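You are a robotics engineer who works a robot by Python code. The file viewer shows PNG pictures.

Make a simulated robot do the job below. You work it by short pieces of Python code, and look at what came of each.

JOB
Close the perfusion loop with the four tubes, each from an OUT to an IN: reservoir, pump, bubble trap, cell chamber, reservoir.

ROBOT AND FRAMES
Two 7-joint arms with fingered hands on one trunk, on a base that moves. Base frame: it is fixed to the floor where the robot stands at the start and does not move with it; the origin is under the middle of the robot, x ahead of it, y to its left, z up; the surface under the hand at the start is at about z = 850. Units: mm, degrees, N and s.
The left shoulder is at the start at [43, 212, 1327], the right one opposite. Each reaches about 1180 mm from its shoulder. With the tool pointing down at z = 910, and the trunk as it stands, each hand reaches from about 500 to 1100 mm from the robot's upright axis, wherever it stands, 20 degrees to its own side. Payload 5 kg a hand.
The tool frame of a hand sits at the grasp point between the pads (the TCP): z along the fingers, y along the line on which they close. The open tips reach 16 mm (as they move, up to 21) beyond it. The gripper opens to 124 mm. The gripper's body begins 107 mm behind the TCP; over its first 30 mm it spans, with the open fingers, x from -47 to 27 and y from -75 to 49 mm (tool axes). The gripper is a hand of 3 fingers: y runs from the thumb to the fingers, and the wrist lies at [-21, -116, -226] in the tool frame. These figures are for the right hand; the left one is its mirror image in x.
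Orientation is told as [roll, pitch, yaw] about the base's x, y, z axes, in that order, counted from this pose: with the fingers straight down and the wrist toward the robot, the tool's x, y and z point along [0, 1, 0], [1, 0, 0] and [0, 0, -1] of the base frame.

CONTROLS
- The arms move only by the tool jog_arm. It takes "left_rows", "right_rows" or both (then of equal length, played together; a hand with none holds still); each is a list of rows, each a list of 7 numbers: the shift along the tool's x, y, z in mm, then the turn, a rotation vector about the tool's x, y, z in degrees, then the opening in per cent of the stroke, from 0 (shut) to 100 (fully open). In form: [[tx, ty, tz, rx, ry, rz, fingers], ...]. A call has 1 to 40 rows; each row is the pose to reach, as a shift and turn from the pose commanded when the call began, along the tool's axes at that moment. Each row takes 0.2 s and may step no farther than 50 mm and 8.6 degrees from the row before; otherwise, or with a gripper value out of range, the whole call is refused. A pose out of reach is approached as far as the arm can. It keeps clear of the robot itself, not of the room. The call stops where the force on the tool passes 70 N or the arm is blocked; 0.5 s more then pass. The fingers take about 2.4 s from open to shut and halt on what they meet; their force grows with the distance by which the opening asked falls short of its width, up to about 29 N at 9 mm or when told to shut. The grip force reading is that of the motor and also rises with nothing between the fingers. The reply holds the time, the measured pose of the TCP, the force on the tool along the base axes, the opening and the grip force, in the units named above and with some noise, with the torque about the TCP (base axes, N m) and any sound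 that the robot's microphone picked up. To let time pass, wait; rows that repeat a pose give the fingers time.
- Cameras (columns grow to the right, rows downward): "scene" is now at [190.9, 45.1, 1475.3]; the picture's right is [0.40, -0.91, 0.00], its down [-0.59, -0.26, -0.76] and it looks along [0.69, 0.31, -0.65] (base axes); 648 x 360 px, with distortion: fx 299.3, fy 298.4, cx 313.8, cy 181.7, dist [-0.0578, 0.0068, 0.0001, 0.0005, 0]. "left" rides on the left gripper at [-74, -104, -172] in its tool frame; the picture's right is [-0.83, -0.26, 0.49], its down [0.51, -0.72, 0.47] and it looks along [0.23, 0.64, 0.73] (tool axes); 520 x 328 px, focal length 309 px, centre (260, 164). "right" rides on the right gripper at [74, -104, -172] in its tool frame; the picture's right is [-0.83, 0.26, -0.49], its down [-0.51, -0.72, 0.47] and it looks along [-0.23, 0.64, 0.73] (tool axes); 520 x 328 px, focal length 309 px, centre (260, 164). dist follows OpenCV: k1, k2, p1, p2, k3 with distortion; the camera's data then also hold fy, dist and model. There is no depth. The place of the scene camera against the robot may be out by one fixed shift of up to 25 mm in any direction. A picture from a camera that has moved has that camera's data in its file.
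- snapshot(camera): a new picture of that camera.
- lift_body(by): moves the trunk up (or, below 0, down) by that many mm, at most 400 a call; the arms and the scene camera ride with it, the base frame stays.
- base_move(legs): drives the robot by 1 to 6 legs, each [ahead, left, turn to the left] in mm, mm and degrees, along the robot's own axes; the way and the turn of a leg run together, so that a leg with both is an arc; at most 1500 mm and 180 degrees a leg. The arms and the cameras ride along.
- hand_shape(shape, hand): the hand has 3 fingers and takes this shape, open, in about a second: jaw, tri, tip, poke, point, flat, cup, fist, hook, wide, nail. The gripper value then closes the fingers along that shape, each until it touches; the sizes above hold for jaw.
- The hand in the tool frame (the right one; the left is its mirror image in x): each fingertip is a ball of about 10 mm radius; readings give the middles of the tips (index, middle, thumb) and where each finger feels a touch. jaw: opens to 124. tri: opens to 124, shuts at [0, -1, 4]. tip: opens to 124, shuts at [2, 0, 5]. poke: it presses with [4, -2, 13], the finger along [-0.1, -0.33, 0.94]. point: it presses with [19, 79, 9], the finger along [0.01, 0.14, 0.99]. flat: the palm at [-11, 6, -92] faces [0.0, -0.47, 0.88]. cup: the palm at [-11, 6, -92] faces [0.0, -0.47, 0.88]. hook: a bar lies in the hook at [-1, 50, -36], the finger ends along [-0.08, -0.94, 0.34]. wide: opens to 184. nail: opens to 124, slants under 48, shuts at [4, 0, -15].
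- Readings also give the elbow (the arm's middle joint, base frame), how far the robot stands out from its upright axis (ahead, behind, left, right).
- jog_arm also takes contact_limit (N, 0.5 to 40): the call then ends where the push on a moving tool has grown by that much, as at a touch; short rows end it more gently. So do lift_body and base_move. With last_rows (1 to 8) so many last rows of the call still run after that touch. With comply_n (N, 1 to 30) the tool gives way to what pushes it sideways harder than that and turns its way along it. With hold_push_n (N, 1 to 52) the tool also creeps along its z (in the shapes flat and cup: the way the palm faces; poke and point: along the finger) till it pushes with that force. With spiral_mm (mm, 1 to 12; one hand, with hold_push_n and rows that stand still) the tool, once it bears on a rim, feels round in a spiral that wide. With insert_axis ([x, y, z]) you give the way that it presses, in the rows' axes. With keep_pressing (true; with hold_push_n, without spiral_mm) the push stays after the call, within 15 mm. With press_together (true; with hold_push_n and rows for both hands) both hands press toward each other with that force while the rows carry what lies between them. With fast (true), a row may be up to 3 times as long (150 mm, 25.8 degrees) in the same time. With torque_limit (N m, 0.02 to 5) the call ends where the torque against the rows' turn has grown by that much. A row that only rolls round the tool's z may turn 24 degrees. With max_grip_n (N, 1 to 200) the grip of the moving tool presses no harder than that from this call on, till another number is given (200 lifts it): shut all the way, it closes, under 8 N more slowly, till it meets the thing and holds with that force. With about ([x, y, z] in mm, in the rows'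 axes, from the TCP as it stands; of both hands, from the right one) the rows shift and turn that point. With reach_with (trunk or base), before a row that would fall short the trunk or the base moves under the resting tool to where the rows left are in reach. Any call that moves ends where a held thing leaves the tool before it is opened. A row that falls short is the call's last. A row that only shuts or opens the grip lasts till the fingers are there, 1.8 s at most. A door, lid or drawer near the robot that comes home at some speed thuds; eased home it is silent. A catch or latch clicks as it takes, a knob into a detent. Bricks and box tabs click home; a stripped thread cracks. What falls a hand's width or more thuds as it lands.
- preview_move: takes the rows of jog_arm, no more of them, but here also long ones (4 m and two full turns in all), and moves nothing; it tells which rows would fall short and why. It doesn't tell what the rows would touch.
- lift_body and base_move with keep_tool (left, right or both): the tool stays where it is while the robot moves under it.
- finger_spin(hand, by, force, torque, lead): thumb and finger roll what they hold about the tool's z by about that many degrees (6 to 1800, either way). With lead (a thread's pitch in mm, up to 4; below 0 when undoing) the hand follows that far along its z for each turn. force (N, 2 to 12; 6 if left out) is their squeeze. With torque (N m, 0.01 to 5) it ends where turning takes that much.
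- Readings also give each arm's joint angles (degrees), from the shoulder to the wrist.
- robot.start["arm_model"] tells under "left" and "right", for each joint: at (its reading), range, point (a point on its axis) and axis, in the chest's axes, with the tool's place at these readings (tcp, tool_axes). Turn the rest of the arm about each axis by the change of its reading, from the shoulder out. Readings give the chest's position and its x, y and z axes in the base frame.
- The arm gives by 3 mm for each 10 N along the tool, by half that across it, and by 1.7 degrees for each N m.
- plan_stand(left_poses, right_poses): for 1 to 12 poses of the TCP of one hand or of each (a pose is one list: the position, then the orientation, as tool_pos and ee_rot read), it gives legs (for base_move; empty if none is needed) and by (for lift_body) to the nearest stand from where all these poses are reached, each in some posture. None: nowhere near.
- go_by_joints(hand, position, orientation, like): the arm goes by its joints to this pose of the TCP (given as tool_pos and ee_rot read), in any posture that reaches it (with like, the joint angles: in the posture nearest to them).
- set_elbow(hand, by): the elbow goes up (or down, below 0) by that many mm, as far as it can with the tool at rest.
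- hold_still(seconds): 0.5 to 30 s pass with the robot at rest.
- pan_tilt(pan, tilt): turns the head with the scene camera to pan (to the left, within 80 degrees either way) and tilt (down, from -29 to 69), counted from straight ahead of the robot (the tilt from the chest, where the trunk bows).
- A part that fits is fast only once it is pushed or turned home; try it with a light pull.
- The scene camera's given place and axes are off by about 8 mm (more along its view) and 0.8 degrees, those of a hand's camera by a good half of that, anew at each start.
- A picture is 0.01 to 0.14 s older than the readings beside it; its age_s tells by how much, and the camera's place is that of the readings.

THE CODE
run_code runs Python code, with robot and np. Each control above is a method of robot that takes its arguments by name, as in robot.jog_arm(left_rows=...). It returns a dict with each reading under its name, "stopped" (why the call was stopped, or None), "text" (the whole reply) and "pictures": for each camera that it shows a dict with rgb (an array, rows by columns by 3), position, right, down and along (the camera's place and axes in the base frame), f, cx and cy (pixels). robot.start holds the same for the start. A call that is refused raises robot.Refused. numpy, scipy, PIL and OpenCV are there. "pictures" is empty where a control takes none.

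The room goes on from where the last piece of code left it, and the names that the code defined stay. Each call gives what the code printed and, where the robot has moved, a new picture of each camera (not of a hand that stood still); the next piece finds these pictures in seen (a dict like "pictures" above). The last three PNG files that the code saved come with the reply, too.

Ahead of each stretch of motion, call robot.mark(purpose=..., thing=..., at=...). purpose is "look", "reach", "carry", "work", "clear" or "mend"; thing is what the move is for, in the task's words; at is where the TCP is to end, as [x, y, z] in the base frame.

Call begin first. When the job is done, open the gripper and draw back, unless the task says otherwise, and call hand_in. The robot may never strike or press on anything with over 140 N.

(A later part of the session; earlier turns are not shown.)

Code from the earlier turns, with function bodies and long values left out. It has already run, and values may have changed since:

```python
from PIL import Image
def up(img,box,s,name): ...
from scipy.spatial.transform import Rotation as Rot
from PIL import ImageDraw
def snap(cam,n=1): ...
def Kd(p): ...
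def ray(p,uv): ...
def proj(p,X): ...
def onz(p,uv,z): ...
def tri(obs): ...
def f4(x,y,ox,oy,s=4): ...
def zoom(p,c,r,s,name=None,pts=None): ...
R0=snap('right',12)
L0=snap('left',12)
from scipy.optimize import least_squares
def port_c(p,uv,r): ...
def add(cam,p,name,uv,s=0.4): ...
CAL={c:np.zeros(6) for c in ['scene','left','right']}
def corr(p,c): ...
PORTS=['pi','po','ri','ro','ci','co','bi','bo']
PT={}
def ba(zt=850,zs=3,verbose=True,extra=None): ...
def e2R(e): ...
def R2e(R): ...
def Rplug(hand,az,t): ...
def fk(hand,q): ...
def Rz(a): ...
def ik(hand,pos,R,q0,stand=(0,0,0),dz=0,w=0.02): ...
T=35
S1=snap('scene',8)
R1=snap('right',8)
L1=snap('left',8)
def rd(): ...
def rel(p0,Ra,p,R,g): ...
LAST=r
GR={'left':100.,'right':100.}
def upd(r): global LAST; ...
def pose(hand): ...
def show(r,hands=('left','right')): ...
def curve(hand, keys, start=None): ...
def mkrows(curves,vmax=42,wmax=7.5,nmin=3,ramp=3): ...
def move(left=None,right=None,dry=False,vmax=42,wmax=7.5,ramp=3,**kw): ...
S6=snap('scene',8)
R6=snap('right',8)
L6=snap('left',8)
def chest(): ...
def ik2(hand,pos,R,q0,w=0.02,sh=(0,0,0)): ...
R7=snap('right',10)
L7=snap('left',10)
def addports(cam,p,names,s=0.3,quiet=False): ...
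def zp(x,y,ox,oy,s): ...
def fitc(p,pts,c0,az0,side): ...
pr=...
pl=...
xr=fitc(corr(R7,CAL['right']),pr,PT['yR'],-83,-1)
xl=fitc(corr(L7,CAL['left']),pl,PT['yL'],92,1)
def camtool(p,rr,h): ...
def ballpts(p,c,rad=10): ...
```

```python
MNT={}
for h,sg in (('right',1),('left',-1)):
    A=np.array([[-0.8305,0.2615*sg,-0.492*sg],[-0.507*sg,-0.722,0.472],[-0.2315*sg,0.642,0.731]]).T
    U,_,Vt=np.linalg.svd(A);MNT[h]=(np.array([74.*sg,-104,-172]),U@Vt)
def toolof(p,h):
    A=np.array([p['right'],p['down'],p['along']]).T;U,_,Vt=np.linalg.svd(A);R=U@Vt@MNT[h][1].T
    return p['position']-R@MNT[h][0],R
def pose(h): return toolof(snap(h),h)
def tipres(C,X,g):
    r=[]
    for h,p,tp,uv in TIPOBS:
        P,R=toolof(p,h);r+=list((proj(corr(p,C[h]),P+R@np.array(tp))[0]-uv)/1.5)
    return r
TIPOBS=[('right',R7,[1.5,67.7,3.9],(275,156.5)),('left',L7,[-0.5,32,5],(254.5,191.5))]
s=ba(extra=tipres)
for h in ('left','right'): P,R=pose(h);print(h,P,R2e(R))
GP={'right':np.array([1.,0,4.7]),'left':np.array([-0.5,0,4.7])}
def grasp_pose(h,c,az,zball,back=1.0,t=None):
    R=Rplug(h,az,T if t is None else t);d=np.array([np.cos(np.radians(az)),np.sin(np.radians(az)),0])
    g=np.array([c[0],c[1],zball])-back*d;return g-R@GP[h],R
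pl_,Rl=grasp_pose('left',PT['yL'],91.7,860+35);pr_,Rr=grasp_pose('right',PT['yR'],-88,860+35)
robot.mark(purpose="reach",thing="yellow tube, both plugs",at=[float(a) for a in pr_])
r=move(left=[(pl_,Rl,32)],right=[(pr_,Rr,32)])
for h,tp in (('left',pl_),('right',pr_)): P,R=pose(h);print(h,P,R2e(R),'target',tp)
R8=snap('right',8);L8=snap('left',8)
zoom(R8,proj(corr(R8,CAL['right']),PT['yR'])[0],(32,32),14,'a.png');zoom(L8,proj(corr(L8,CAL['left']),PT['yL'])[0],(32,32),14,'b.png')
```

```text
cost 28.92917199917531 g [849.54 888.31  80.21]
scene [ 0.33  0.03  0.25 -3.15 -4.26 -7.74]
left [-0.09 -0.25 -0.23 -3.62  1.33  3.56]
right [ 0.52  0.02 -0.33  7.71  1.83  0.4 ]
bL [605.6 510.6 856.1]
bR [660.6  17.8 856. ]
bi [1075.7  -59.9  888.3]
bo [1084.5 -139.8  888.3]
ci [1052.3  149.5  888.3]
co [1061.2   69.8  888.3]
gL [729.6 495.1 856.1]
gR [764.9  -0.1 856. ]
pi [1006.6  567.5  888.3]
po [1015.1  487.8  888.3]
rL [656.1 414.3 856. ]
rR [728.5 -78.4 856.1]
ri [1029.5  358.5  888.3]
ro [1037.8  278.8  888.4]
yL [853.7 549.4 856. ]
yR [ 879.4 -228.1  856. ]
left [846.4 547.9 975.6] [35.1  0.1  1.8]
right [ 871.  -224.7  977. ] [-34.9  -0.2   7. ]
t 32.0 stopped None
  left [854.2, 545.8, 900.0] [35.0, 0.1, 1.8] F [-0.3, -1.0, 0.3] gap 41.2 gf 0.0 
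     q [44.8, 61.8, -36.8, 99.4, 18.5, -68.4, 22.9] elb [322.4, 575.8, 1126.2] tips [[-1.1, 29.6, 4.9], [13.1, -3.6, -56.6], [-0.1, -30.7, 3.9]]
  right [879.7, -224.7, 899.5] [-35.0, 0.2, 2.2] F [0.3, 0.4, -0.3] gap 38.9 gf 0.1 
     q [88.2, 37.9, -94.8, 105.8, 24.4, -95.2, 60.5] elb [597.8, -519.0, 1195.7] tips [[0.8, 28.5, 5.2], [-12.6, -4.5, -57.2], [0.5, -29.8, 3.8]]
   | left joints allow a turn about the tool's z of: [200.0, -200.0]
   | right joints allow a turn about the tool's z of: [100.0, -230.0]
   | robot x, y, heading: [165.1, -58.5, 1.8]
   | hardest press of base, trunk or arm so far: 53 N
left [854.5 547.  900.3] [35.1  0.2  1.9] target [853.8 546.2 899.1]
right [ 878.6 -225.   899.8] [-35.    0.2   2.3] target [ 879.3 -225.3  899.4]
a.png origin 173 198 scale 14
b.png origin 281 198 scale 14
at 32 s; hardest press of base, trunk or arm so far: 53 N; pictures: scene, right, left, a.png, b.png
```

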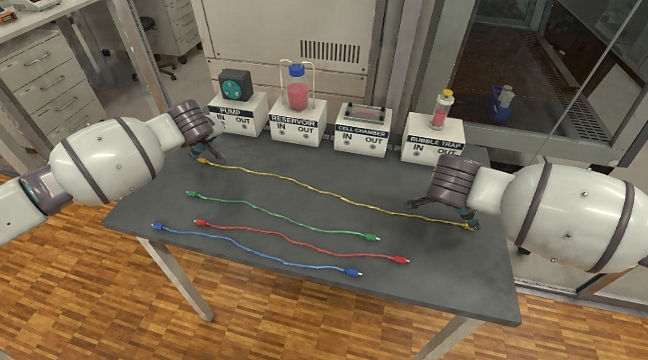

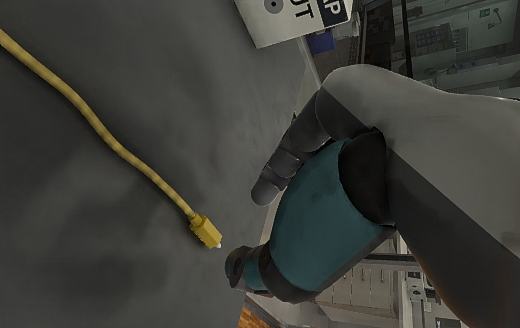

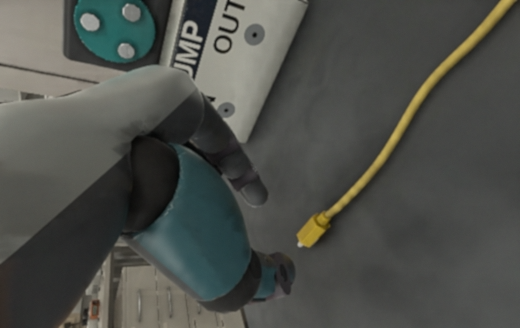

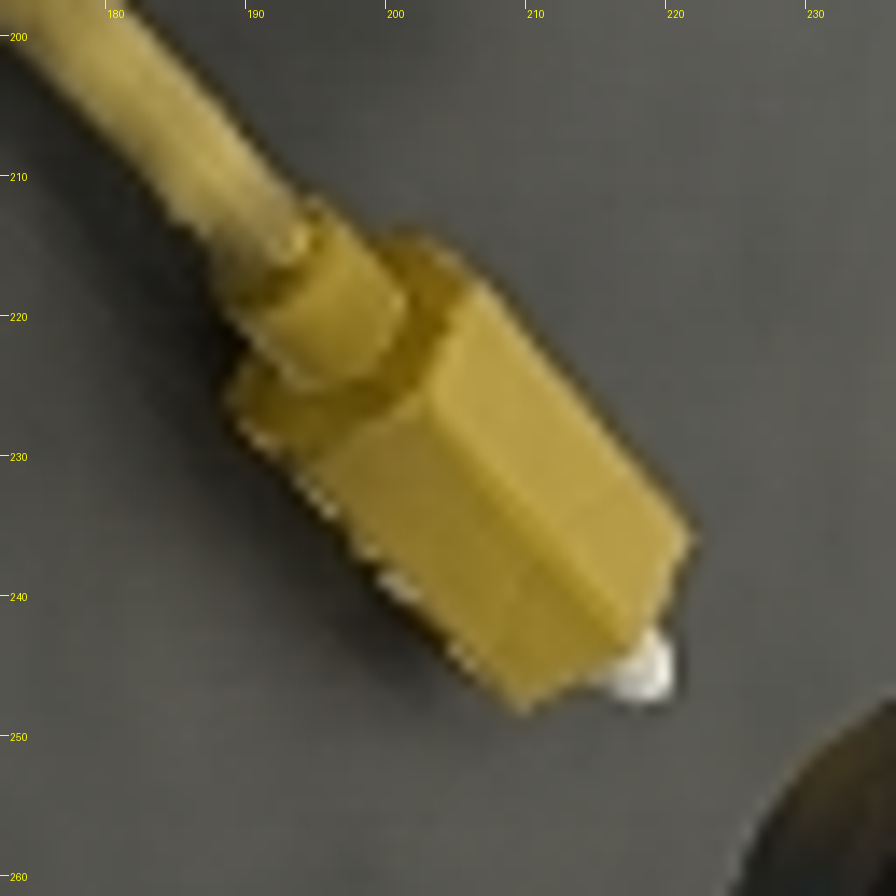

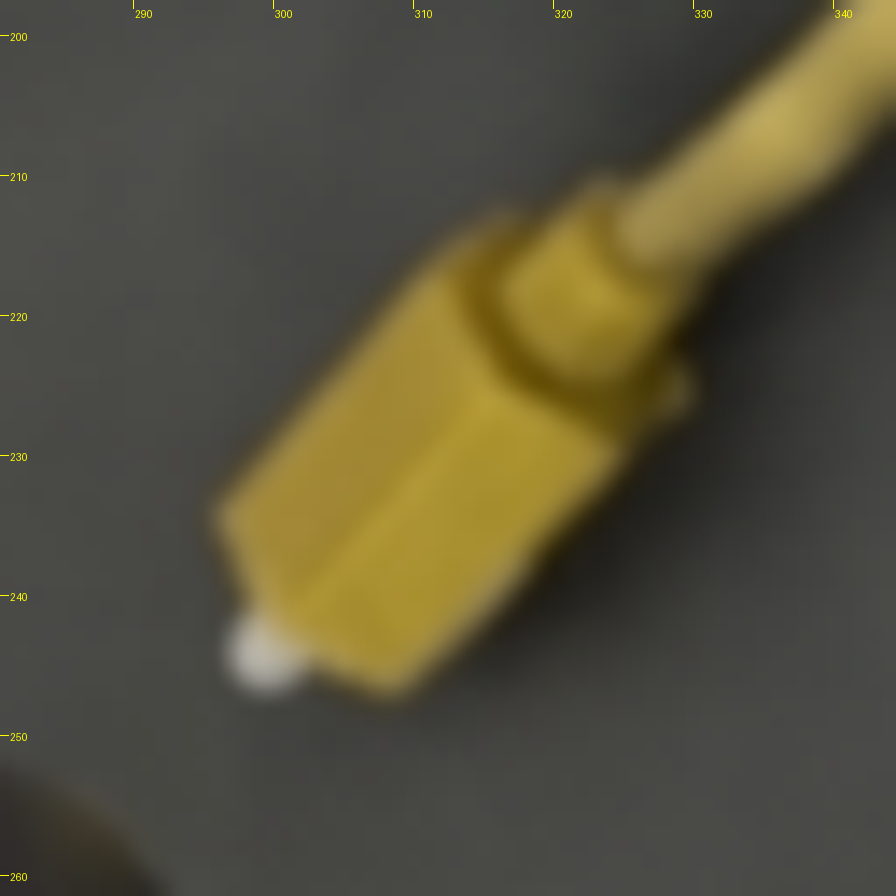

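```python
from scipy.spatial import ConvexHull
from scipy.special import ndtr
PL,PR,TL,TR=23.5,7.4,10.3,2.1
COL={'y':np.array([170,145,45.]),'g':np.array([50,115,60.]),'r':np.array([160,50,48.]),'b':np.array([45,80,170.])}
def frame(az,pit=0,roll=0): return Rot.from_euler('ZYX',[az,-pit,roll],degrees=True).as_matrix()
def ring(a,r,n): t=np.arange(n)*2*np.pi/n;return np.c_[np.full(n,a),r*np.cos(t),r*np.sin(t)]
BODY=np.r_[ring(-PL/2,PR,6),ring(PL/2,PR,6)];REL=np.r_[ring(-PL/2,4,12),ring(-PL/2-7.5,4,12)]
TIP=np.r_[ring(PL/2,TR,10),ring(PL/2+TL-TR,TR,10),ring(PL/2+TL-0.6,TR*.7,10),[[PL/2+TL,0,0]]]
def sdh(uv,xy):
    h=ConvexHull(uv);return -(xy@h.equations[:,:2].T+h.equations[:,2]).max(1)
def colmask(p,col):
    im=p['rgb'].astype(float);c=COL[col]-COL[col].mean();c/=np.linalg.norm(c)
    ch=im-im.mean(2,keepdims=True);a=ch@c;b=np.linalg.norm(ch-a[...,None]*c,axis=2)
    return (a-0.5*b)/(im.mean(2)+15)
def drawplug(p,c,F,name,r=30,s=14,gam=1.0,extra=None):
    q=dict(p);q['rgb']=(255*(p['rgb']/255.)**gam).astype(np.uint8)
    cc=proj(p,c)[0];x0,y0=int(round(cc[0]))-r,int(round(cc[1]))-r
    im=Image.fromarray(q['rgb']).crop((x0,y0,x0+2*r,y0+2*r)).resize((2*r*s,2*r*s),Image.BICUBIC);d=ImageDraw.Draw(im)
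    f=lambda uv:[((u-x0+.5)*s,(v-y0+.5)*s) for u,v in uv]
    B=proj(p,c+BODY@F.T)
    d.line(f(B[[0,1,2,3,4,5,0]]),fill=(0,255,255));d.line(f(B[[6,7,8,9,10,11,6]]),fill=(0,255,255))
    for i in range(6): d.line(f(B[[i,i+6]]),fill=(0,255,255))
    for M in (REL,TIP):
        U=proj(p,c+M@F.T);v=list(ConvexHull(U).vertices);d.line(f(U[v+v[:1]]),fill=(255,0,255))
    if extra is not None:
        for X,Y in f(proj(p,extra)): d.line([(X-6,Y),(X+6,Y)],fill=(255,0,0));d.line([(X,Y-6),(X,Y+6)],fill=(255,0,0))
    d.text((3,3),f'{x0},{y0} x{s}',fill=(255,255,0))
    if name: im.save(name)
    return im
def fitflat(cam,p,key,az,z=None):
    pc=corr(p,CAL[cam]);z=z or PT[key][2];M=colmask(p,key[0]);x=np.array([*PT[key][:2],az,0.]);sg=1.4 if cam=='left' else 0.9
    for it in range(3):
        c=np.r_[x[:2],z];F=frame(x[2]);U=proj(pc,c+np.r_[BODY,REL]@F.T);m=8 if it==0 else 4
        lo=np.maximum(U.min(0)-m,0).astype(int);hi=np.minimum(U.max(0)+m,[M.shape[1]-1,M.shape[0]-1]).astype(int)
        ys,xs=np.mgrid[lo[1]:hi[1]+1,lo[0]:hi[0]+1];xy=np.c_[xs.ravel(),ys.ravel()].astype(float);val=M[ys,xs].ravel()
        sd=sdh(U,xy);tube=sdh(proj(pc,c+np.r_[ring(-PL/2-5.5,5.5,8),ring(-PL/2-25,12,8)]@F.T),xy);tp=sdh(proj(pc,c+TIP[10:]@F.T),xy)
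        k=(sd>-m)&(tube<0)&(tp<-2);fg=np.percentile(val[sd>1],60);bg=np.median(val[sd<-2]);v=np.clip((val[k]-bg)/(fg-bg),0,1);xy=xy[k]
        def res(x):
            c=np.r_[x[:2],z];F=frame(x[2]);s=np.maximum(sdh(proj(pc,c+BODY@F.T),xy),sdh(proj(pc,c+REL@F.T),xy))
            return np.r_[ndtr((s+x[3])/(sg*(2 if it==0 else 1)))-v,x[3]*0.5]
        x=least_squares(res,x,diff_step=None,x_scale=[1,1,3,1]).x
    return np.r_[x[:2],z],x[2],x[3]
AZ={}
for cam,p,k,az in [('right',R0,'yR',-88),('right',R7,'yR',-88),('right',R8,'yR',-88),('left',L0,'yL',92),('left',L7,'yL',92),('left',L8,'yL',92)]:
    c,a,dl=fitflat(cam,p,k,az);print(cam,c,round(a,1),round(dl,2));AZ[k]=a
    if p is R8 or p is L8:
        drawplug(corr(p,CAL[cam]),c,frame(a),cam+'_o.png');add(cam,p,k,proj(corr(p,CAL[cam]),c)[0],0.5)
addports('left',L8,['po']);zoom(R8,(272,20),(40,20),10,'a.png',pts=proj(corr(R8,CAL['right']),PT['bo']))
s=ba(extra=tipres)
```

```text
right [ 880.5 -227.1  856. ] -86.8 0.54
right [ 878.6 -227.5  856. ] -86.7 0.52
right [ 878.8 -228.4  856. ] -87.2 0.55
left [853.3 547.7 856. ] 91.4 0.69
left [853.4 548.9 856. ] 91.5 0.58
left [853.4 549.1 856. ] 91.1 0.47
left po [255.   33.3] [254.2  34.1] 10.4
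a.png origin 232 0 scale 10
cost 32.87485688473856 g [849.29 888.45  80.09]
scene [ 0.36  0.06  0.27 -3.99 -3.49 -7.5 ]
left [-0.11 -0.28 -0.17 -3.34  1.18  3.31]
right [ 0.44 -0.01 -0.34  7.45  1.4  -0.14]
bL [605.4 510.9 855.8]
bR [660.   18.3 855.8]
bi [1074.8  -59.6  888.4]
bo [1083.5 -139.4  888.4]
ci [1051.4  149.6  888.4]
co [1060.2   70.1  888.5]
gL [729.4 495.4 855.8]
gR [764.2   0.3 855.7]
pi [1006.3  567.4  888.4]
po [1014.5  487.8  888.5]
rL [655.9 414.6 855.8]
rR [727.8 -77.9 855.9]
ri [1028.8  358.6  888.4]
ro [1037.   278.9  888.5]
yL [853.6 549.5 855.6]
yR [ 878.8 -227.8  855.8]
at 32 s; hardest press of base, trunk or arm so far: 53 N; pictures: right_o.png, left_o.png, a.png
```

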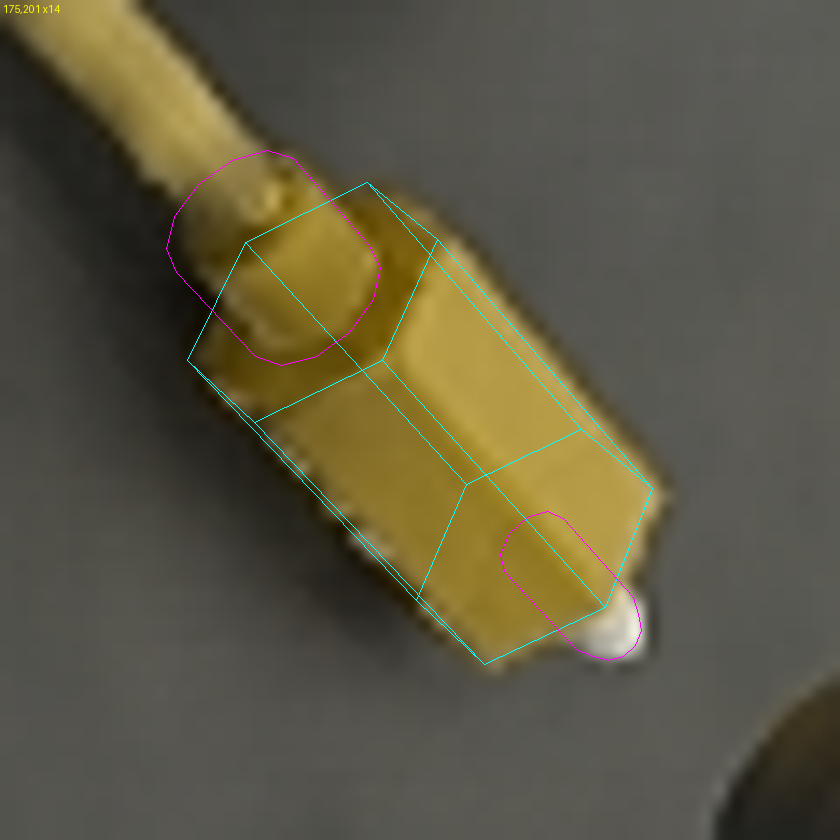

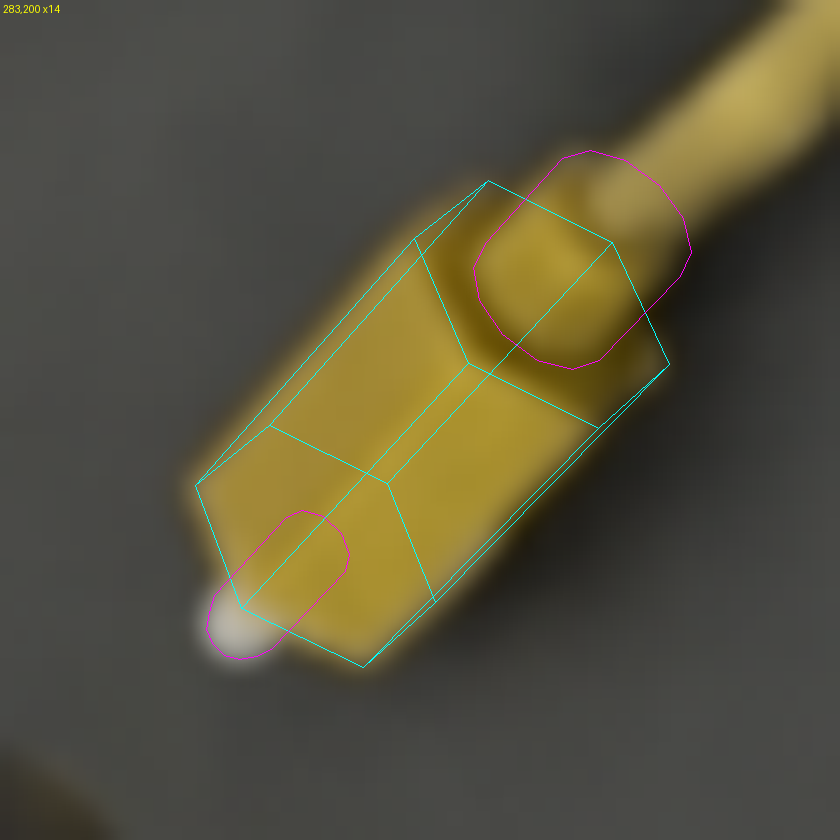

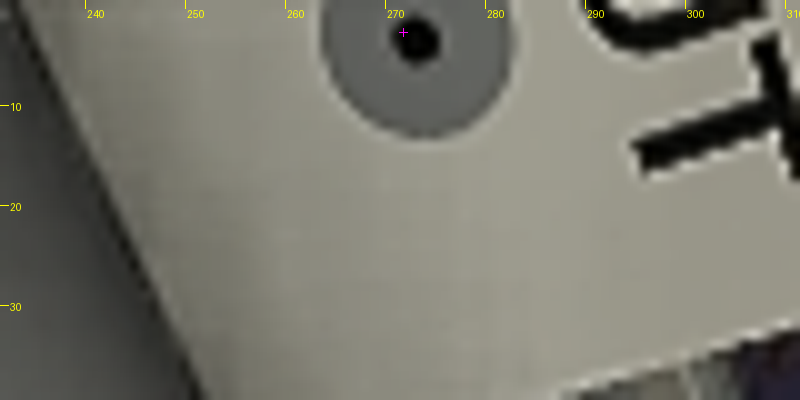

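```python
add('right',R8,'bo',(273.1,3.6),0.3);s=ba(extra=tipres,verbose=False)
AZ['yL']=91.4;AZ['yR']=-87
def descend(tg,zs,grips,**kw):
    rows={}
    for h,(c,az) in tg.items():
        P,R=pose(h);rows[h+'_rows']=[rel(P,R,*grasp_pose(h,c,az,z),g) for z,g in zip(zs,grips)];GR[h]=grips[-1]
    r=upd(robot.jog_arm(**rows,**kw));show(r,list(tg))
    for h in tg:
        P,R=pose(h);print(h,'pinch point',P+R@GP[h],'tips z',[(P+R@np.array(t))[2].round(1) for t in np.array(r[h+'_fingertips'])[[0,2]]])
    return r
tg={'left':(PT['yL'],AZ['yL']),'right':(PT['yR'],AZ['yR'])}
robot.mark(purpose="reach",thing="yellow tube, both plugs",at=[879,-225,864])
r=descend(tg,[890,885,880,875,870,866,863.5,862,861,860,859,858,857,856],[30,28,26,24,22]+[22]*9,contact_limit=2.5)
```

```text
t 34.5 stopped stopped in row 10 (right hand): the force on the tool changed by as much as was asked; the commanded pose now lies on the row's line, as far along as the tool got
  left [852.6, 544.4, 866.5] [34.8, -0.2, 1.4] F [0.0, -0.3, 0.4] gap 28.3 gf 0.1 
     q [42.9, 60.5, -37.2, 97.6, 16.1, -65.6, 24.3] elb [322.0, 571.6, 1110.6] tips [[-2.1, 22.4, 4.6], [13.0, -4.2, -56.4], [0.3, -23.5, 3.5]]
  right [879.0, -224.5, 867.0] [-35.0, 0.1, 2.7] F [-0.7, -0.5, 1.4] gap 26.9 gf 0.1 
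     q [86.6, 37.3, -96.3, 104.0, 22.4, -93.0, 61.8] elb [595.8, -514.1, 1180.8] tips [[1.7, 23.2, 4.5], [-12.6, -4.5, -57.2], [0.5, -24.0, 3.0]]
   | left_touch: [[-5.5, 25.9, 17.4], -, -]
   | right_touch: [[5.3, 26.7, 16.9], -, -]
   | left joints allow a turn about the tool's z of: [200.0, -200.0]
   | right joints allow a turn about the tool's z of: [100.0, -230.0]
   | robot x, y, heading: [165.1, -58.5, 1.8]
   | hardest press of base, trunk or arm so far: 53 N
   | stopped in row 10 (right hand): the force on the tool changed by as much as was asked; the commanded pose now lies on the row's line, as far along as the tool got
left pinch point [854.4 547.7 863.6] tips z [np.float64(862.8), np.float64(864.9)]
right pinch point [ 879.4 -227.5  862.1] tips z [np.float64(861.8), np.float64(863.8)]
at 34 s; hardest press of base, trunk or arm so far: 53 N; pictures: scene, right, left
```

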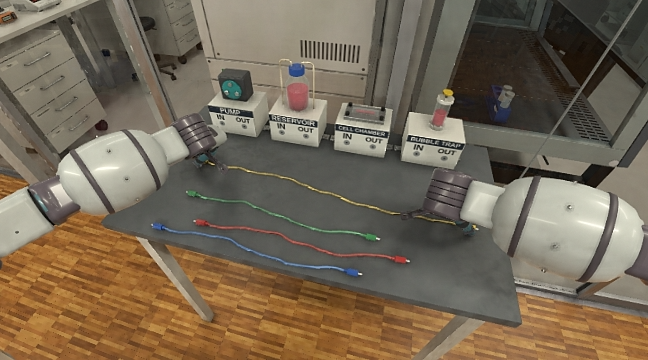

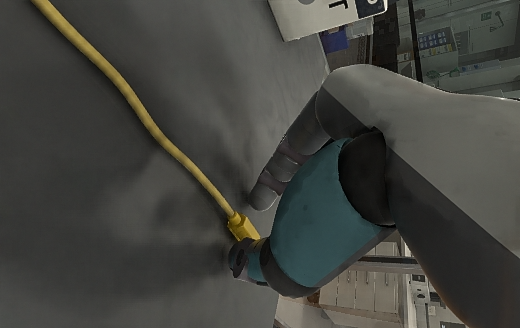

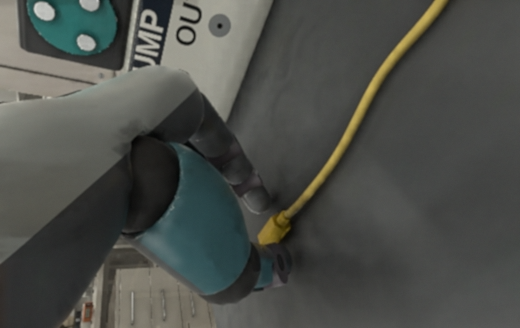

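```python
def touch(r,h): return r.get(h+'_touch')
rows={}
for h in tg:
    c,az=tg[h];P,R=pose(h);z=(P+R@GP[h])[2]-(0.9 if h=='left' else 0.3)
    p_,R_=grasp_pose(h,c,az,z,back=2.8);rows[h+'_rows']=[rel(P,R,p_,R_,g) for g in (20,0,0,0)];GR[h]=0
robot.mark(purpose="reach",thing="yellow tube, both plugs",at=[879,-222,866])
r=upd(robot.jog_arm(**rows));show(r)
R9=snap('right',6);L9=snap('left',6)
for h,p,k in (('right',R9,'yR'),('left',L9,'yL')): drawplug(corr(p,CAL[h]),PT[k],frame(AZ[k]),h+'_o.png',r=40,s=11,gam=0.7)
```

```text
t 36.1 stopped None
  left [852.1, 544.9, 869.8] [34.9, -0.4, 1.5] F [1.3, -0.1, 8.3] gap 12.3 gf 18.7 
     q [42.9, 60.5, -37.1, 97.8, 16.0, -65.7, 24.4] elb [320.3, 568.7, 1113.1] tips [[-8.4, 7.8, 2.3], [12.8, -4.0, -72.2], [3.7, -7.0, -0.2]]
  right [877.0, -221.5, 869.4] [-35.0, -0.2, 2.8] F [0.8, 2.4, 8.1] gap 10.8 gf 4.8 
     q [86.5, 36.9, -96.2, 104.1, 22.2, -93.5, 62.0] elb [595.0, -509.3, 1181.0] tips [[4.0, 7.9, 2.9], [-12.6, -4.8, -64.7], [-3.6, -5.0, -0.1]]
   | left_mean force: [0.83, 0.0, 3.95]
   | left_touch: [[-8.4, 2.7, 5.3], -, [-2.4, -3.9, 4.1]]
   | right_mean force: [1.09, 0.63, 5.56]
   | right_touch: [-, -, [1.3, -3.2, 5.7]]
   | left joints allow a turn about the tool's z of: [200.0, -200.0]
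   | right joints allow a turn about the tool's z of: [100.0, -230.0]
   | robot x, y, heading: [165.1, -58.5, 1.8]
   | hardest press of base, trunk or arm so far: 53 N
at 37 s; hardest press of base, trunk or arm so far: 53 N; pictures: scene, right, left, right_o.png, left_o.png
```

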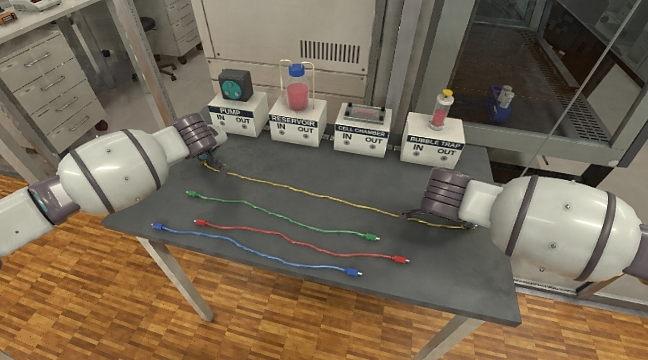

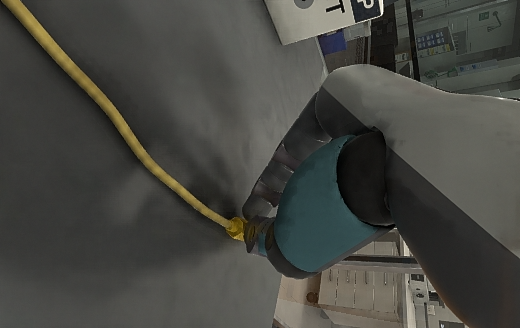

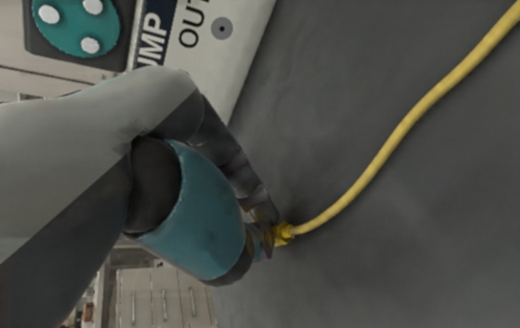

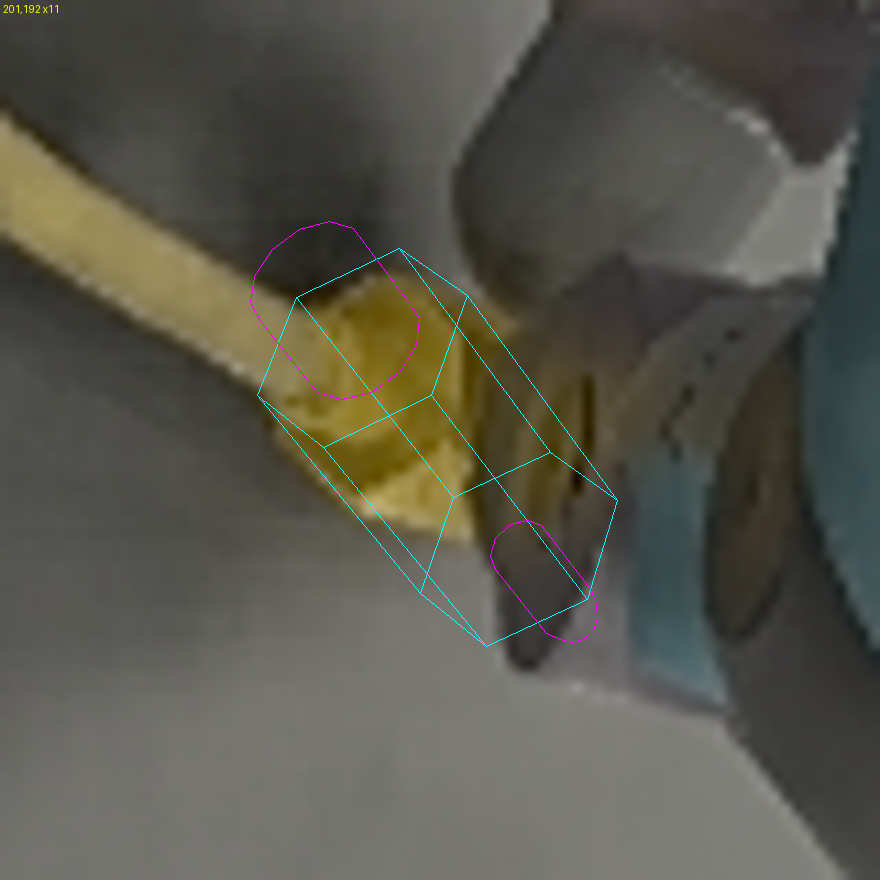

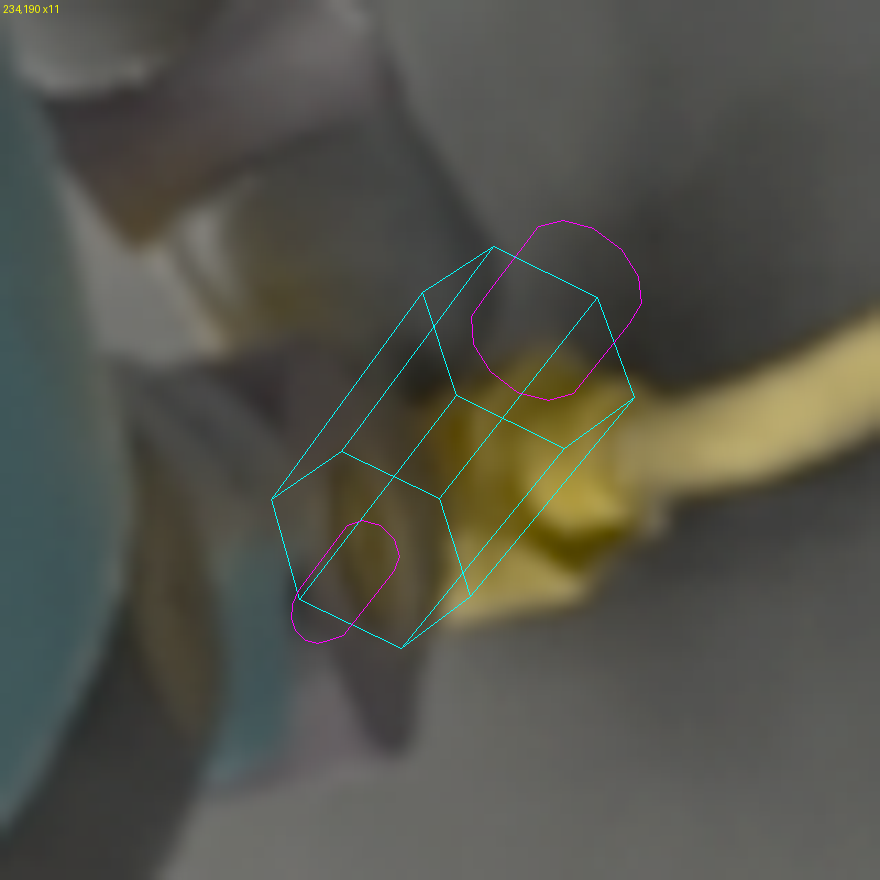

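```python
robot.mark(purpose="mend",thing="yellow tube, both plugs",at=[877,-222,895])
rows={}
for h in tg:
    P,R=pose(h);rows[h+'_rows']=[rel(P,R,P+[0,0,dz],R,g) for dz,g in ((2,24),(8,30),(18,36),(28,42))];GR[h]=42
r=upd(robot.jog_arm(**rows));show(r)
R10=snap('right',6);L10=snap('left',6)
r=upd(robot.hand_shape(shape='nail',hand='right'));r=upd(robot.hand_shape(shape='nail',hand='left'));show(r);GR.update(left=100,right=100)
for h,p,k in (('right',R10,'yR'),('left',L10,'yL')):
    c,a,dl=fitflat(h,p,k,AZ[k]);print(c,a,dl);drawplug(corr(p,CAL[h]),c,frame(a),h+'_o.png',r=40,s=11,gam=0.7)
```

```text
t 38.0 stopped None
  left [852.3, 543.8, 893.3] [34.7, -0.2, 1.5] F [0.3, 0.2, -0.9] gap 40.7 gf 0.0 
     q [43.8, 61.6, -36.3, 99.6, 17.9, -67.6, 23.2] elb [321.6, 574.9, 1118.4] tips [[-0.4, 31.6, 4.6], [13.1, -4.4, -56.7], [-0.1, -32.7, 3.9]]
  right [877.5, -222.4, 895.4] [-35.0, -0.1, 2.8] F [0.3, 0.6, -0.2] gap 36.0 gf 0.0 
     q [87.7, 37.8, -94.7, 106.0, 23.5, -95.1, 60.6] elb [597.1, -519.4, 1190.0] tips [[0.7, 30.4, 5.2], [-13.2, -5.2, -56.6], [0.0, -31.5, 4.0]]
   | left joints allow a turn about the tool's z of: [200.0, -200.0]
   | right joints allow a turn about the tool's z of: [100.0, -230.0]
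   | robot x, y, heading: [165.0, -58.5, 1.8]
   | hardest press of base, trunk or arm so far: 53 N
t 40.1 stopped None
  left [852.3, 543.6, 892.9] [34.7, -0.2, 1.5] F [0.2, 0.4, -0.2] gap 124.2 gf 0.1 
     q [43.8, 61.6, -36.3, 99.5, 17.9, -67.7, 23.2] elb [321.6, 574.9, 1118.4] tips [[-0.5, 71.4, 2.9], [13.1, -4.4, -56.7], [-1.0, -72.0, 1.8]]
  right [877.6, -222.3, 895.1] [-35.0, 0.0, 2.7] F [0.1, -0.3, -0.7] gap 119.4 gf 0.0 
     q [87.7, 37.8, -94.8, 105.9, 23.5, -95.1, 60.7] elb [597.1, -519.4, 1190.0] tips [[0.1, 71.2, 3.2], [-13.2, -5.2, -56.6], [-0.3, -72.2, 2.2]]
   | robot x, y, heading: [165.1, -58.5, 1.8]
   | hardest press of base, trunk or arm so far: 53 N
[ 875.7 -229.9  855.7] -81.69894150363533 0.6782246474124186
[844.4 547.7 855.6] 80.21308872943196 0.3707385048447254
at 40 s; hardest press of base, trunk or arm so far: 53 N; pictures: scene, right, left, right_o.png, left_o.png
```

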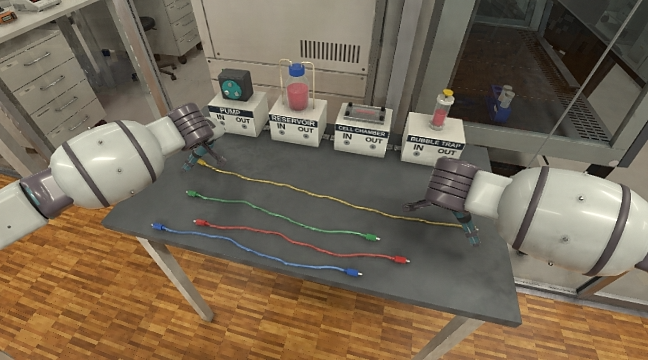

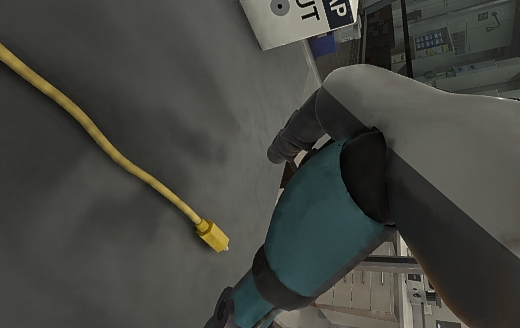

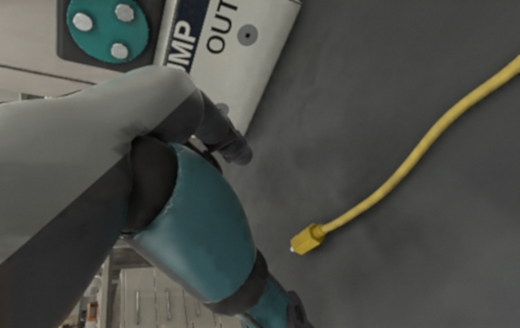

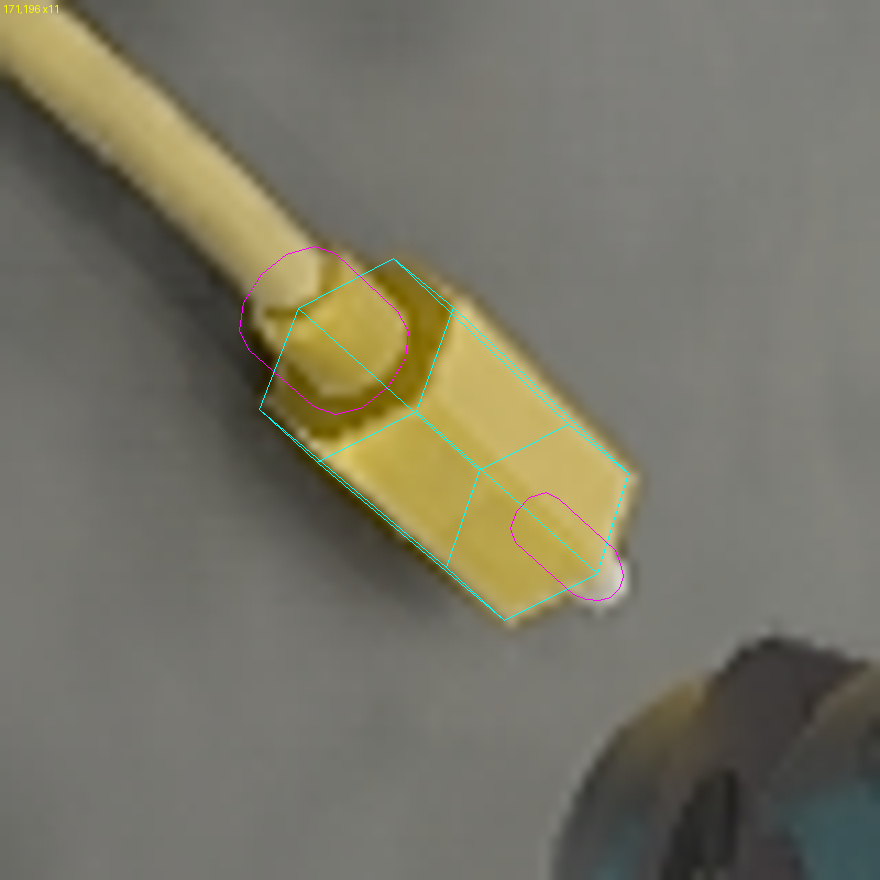

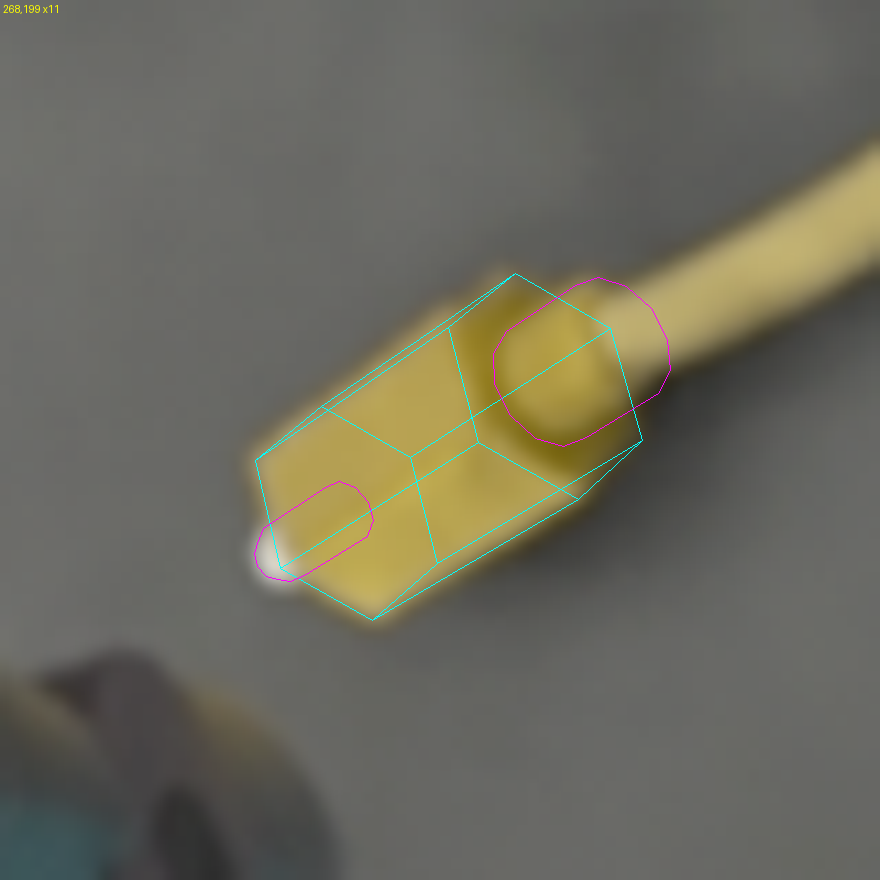

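```python
for h,p,k in (('right',R10,'yR'),('left',L10,'yL')):
    c,a,dl=fitflat(h,p,k,AZ[k]);PT[k+'2']=c;AZ[k+'2']=a
PLUG={'yR':(PT.pop('yR2'),AZ.pop('yR2')),'yL':(PT.pop('yL2'),AZ.pop('yL2'))}
T=32
GP={'right':np.array([3.,0,-4]),'left':np.array([-3.,0,-4])}
tg={'left':PLUG['yL'],'right':PLUG['yR']}
ks={h:[(*grasp_pose(h,*tg[h],889,back=1.0),21)] for h in tg}
robot.mark(purpose="reach",thing="yellow tube, both plugs",at=[float(a) for a in ks['right'][0][0]])
r=move(**ks)
R11=snap('right',8);L11=snap('left',8)
for h,p in (('right',R11),('left',L11)):
    q=dict(p);q['rgb']=(255*(p['rgb']/255.)**0.7).astype(np.uint8);P,R=pose(h);pc=corr(p,CAL[h])
    zoom(q,(260,222),(70,60),8,h+'_o.png',pts=np.r_[ballpts(pc,P+R@np.array(r[h+'_fingertips'][0])),ballpts(pc,P+R@np.array(r[h+'_fingertips'][2]))])
```

```text
t 43.0 stopped None
  left [844.7, 551.9, 888.4] [32.3, 0.3, -9.8] F [-0.7, 0.3, 0.4] gap 27.0 gf 3.1 
     q [41.1, 67.1, -36.1, 99.8, 26.8, -54.9, 15.3] elb [293.8, 596.1, 1154.0] tips [[-4.9, 22.1, -15.2], [12.6, -4.2, -58.2], [-2.8, -23.3, -17.3]]
  right [875.8, -231.7, 886.6] [-31.9, 0.2, 8.5] F [0.7, 0.0, 0.0] gap 28.4 gf 0.1 
     q [87.7, 41.7, -95.4, 108.4, 23.3, -87.4, 58.4] elb [580.0, -544.3, 1198.4] tips [[5.3, 21.9, -14.7], [-13.2, -5.2, -56.6], [3.0, -25.5, -17.5]]
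   | left joints allow a turn about the tool's z of: [190.0, -220.0]
   | right joints allow a turn about the tool's z of: [40.0, -230.0]
   | robot x, y, heading: [165.1, -58.6, 1.8]
   | hardest press of base, trunk or arm so far: 53 N
right_o.png origin 190 162 scale 8
left_o.png origin 190 162 scale 8
at 43 s; hardest press of base, trunk or arm so far: 53 N; pictures: scene, right, left, right_o.png, left_o.png
```

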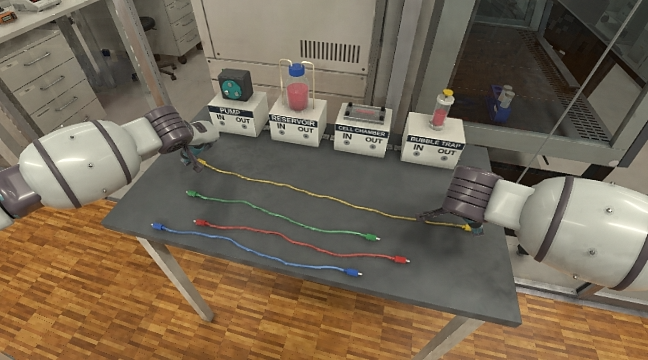

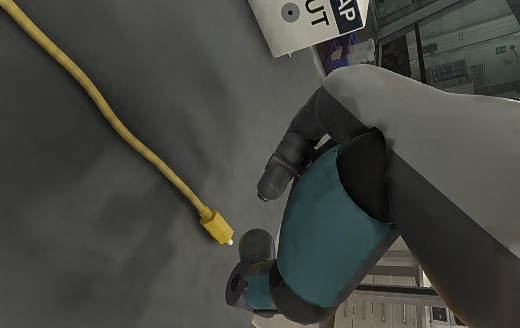

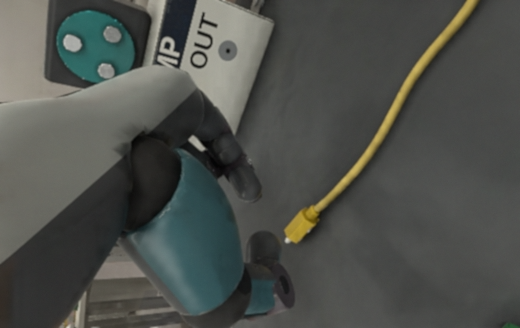

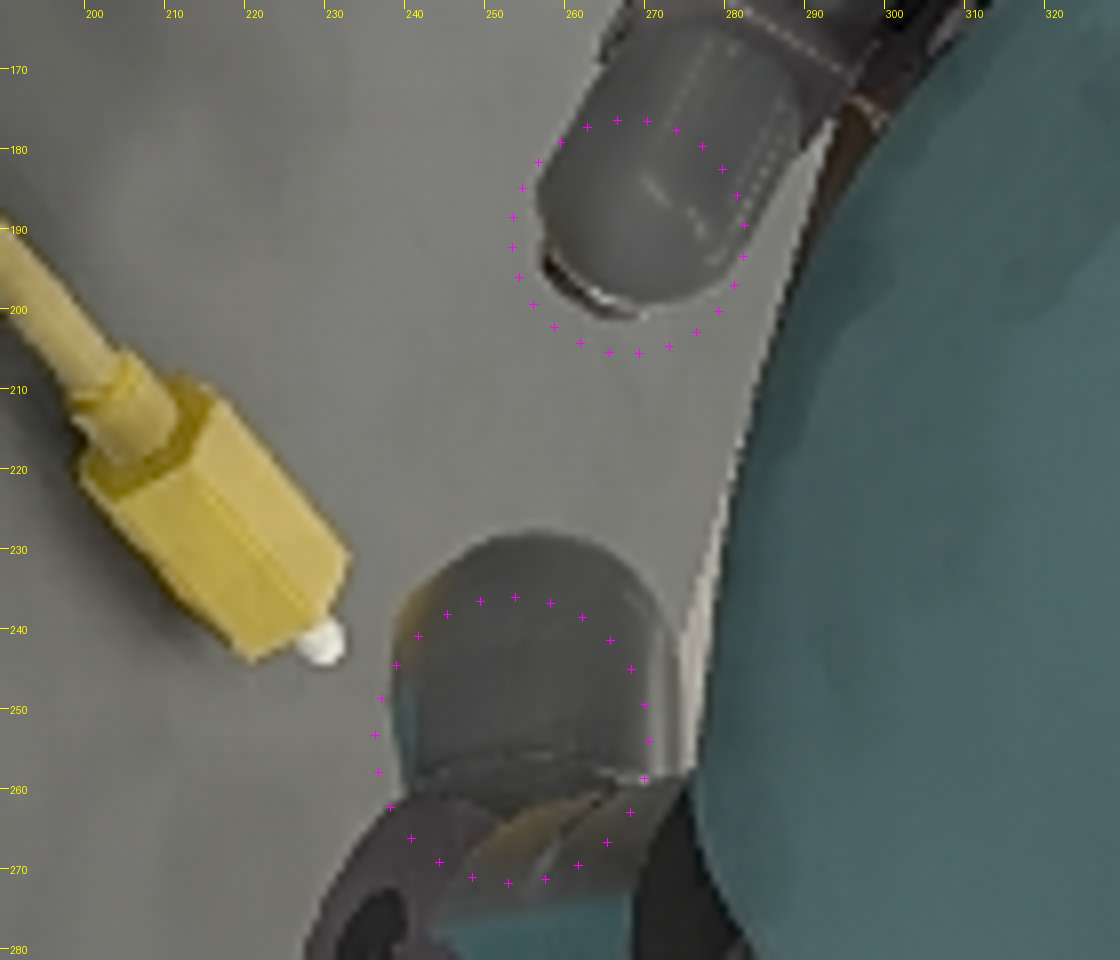

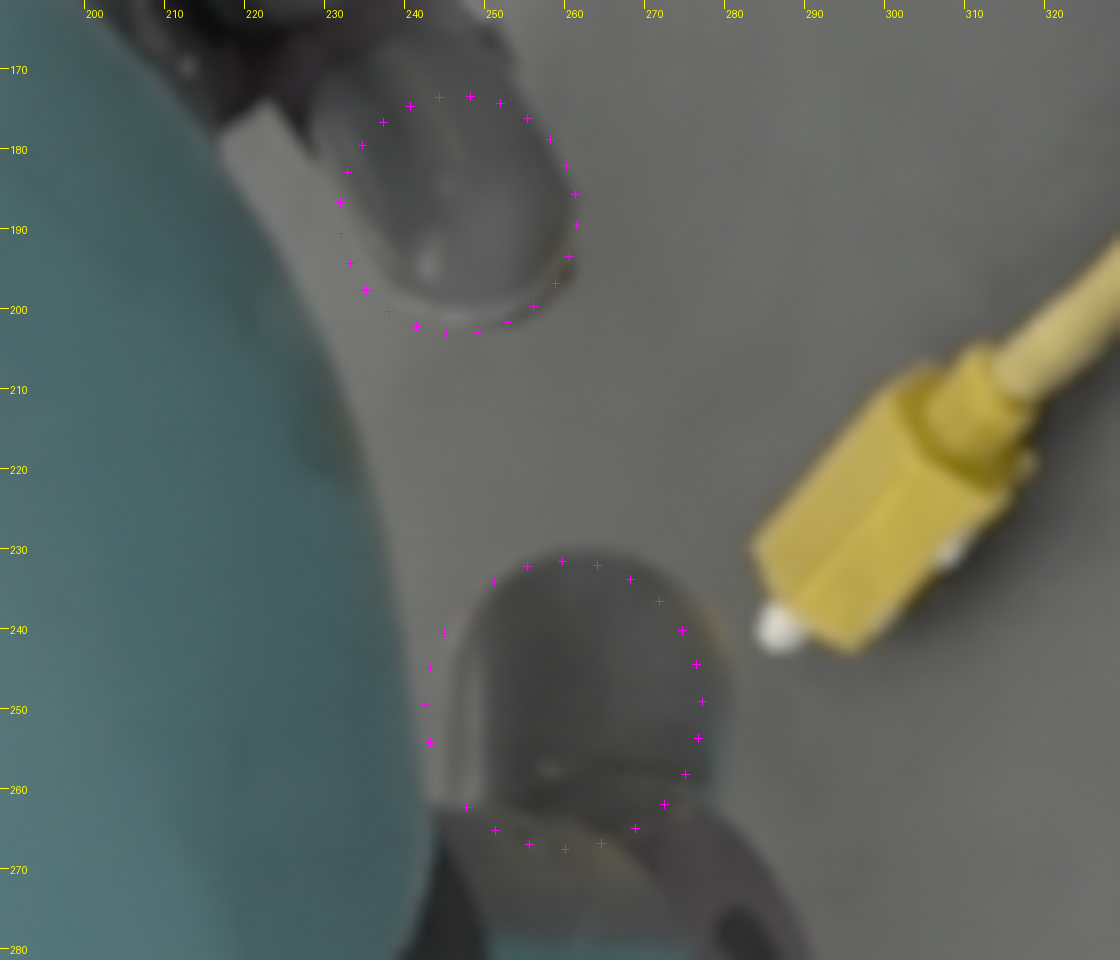

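```python
RHO=5
def Rplug(hand,az,t,rho=None,pit=0):
    rho=RHO if rho is None else rho
    F=frame(az,pit,rho if hand=='right' else -rho);d=F[:,0];Z=F[:,2];c,s_=np.cos(np.radians(t)),np.sin(np.radians(t))
    x=(-c*d-s_*Z)*(1 if hand=='right' else -1); z=s_*d-c*Z
    return np.array([x,np.cross(z,x),z]).T
print(Rplug('right',-82,32)[:,1]*100,Rplug('left',80,32)[:,1]*100)
GP={'right':np.array([4.1,-1.2,-16.1]),'left':np.array([-3.9,-0.6,-16.2])}
for h,p,k in (('right',R11,'yR'),('left',L11,'yL')):
    old=PT[k].copy();PT[k]=PLUG[k][0];c,a,dl=fitflat(h,p,k,PLUG[k][1]);PT[k]=old;print(PLUG[k],c,a);PLUG[k]=(c,a)
tg={'left':PLUG['yL'],'right':PLUG['yR']}
def descend(tg,zs,grips,back=3,**kw):
    rows={}
    for h,(c,az) in tg.items():
        P,R=pose(h);rows[h+'_rows']=[rel(P,R,*grasp_pose(h,c,az,z,back=back),g) for z,g in zip(zs,grips)];GR[h]=grips[-1]
    r=upd(robot.jog_arm(**rows,**kw));show(r,list(tg))
    for h in tg:
        P,R=pose(h);print(h,'pinch point',P+R@GP[h],'tips z',[float((P+R@np.array(t))[2].round(1)) for t in np.array(r[h+'_fingertips'])[[0,2]]])
    return r
robot.mark(purpose="reach",thing="yellow tube, both plugs",at=[float(a) for a in grasp_pose('right',*tg['right'],862,back=3)[0]])
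r=descend(tg,[892,886,880,875,870,867,865,864,863,862,861,860,859,858],[21]*14,contact_limit=3)
```

```text
[98.6 13.9  8.7] [ 98.1 -17.3   8.7]
(array([ 875.7, -229.9,  855.7]), np.float64(-81.69894150363533)) [ 876.1 -226.6  855.7] -82.76617057999879
(array([844.4, 547.7, 855.6]), np.float64(80.21308872943196)) [845.6 547.9 855.6] 80.34373276991093
t 46.2 stopped stopped in row 12 (right hand): the force on the tool changed by as much as was asked; the commanded pose now lies on the row's line, as far along as the tool got
  left [848.5, 556.3, 850.8] [31.8, -5.3, -9.8] F [0.9, 0.7, 1.8] gap 26.1 gf 0.1 
     q [35.7, 66.0, -34.3, 97.8, 19.6, -46.8, 21.9] elb [281.6, 590.2, 1137.7] tips [[-5.4, 22.8, -14.4], [12.7, -5.1, -57.2], [-3.3, -22.9, -16.2]]
  right [879.1, -236.4, 851.6] [-32.2, -5.2, 7.3] F [0.1, -0.1, 1.3] gap 25.6 gf 0.0 
     q [84.5, 41.4, -97.2, 107.2, 14.9, -86.1, 64.3] elb [573.1, -543.4, 1175.8] tips [[5.5, 21.7, -14.6], [-12.9, -4.4, -57.1], [2.7, -23.7, -16.0]]
   | left_touch: [-, -, [-10.2, -17.1, -5.7]]
   | right_touch: [-, -, [10.0, -16.7, -6.5]]
   | left joints allow a turn about the tool's z of: [200.0, -220.0]
   | right joints allow a turn about the tool's z of: [100.0, -240.0]
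   | robot x, y, heading: [165.1, -58.5, 1.8]
   | hardest press of base, trunk or arm so far: 53 N
   | stopped in row 12 (right hand): the force on the tool changed by as much as was asked; the commanded pose now lies on the row's line, as far along as the tool got
left pinch point [845.2 545.1 863.6] tips z [863.4, 861.9]
right pinch point [ 875.  -224.8  862.5] tips z [862.6, 861.2]
at 46 s; hardest press of base, trunk or arm so far: 53 N; pictures: scene, right, left
```

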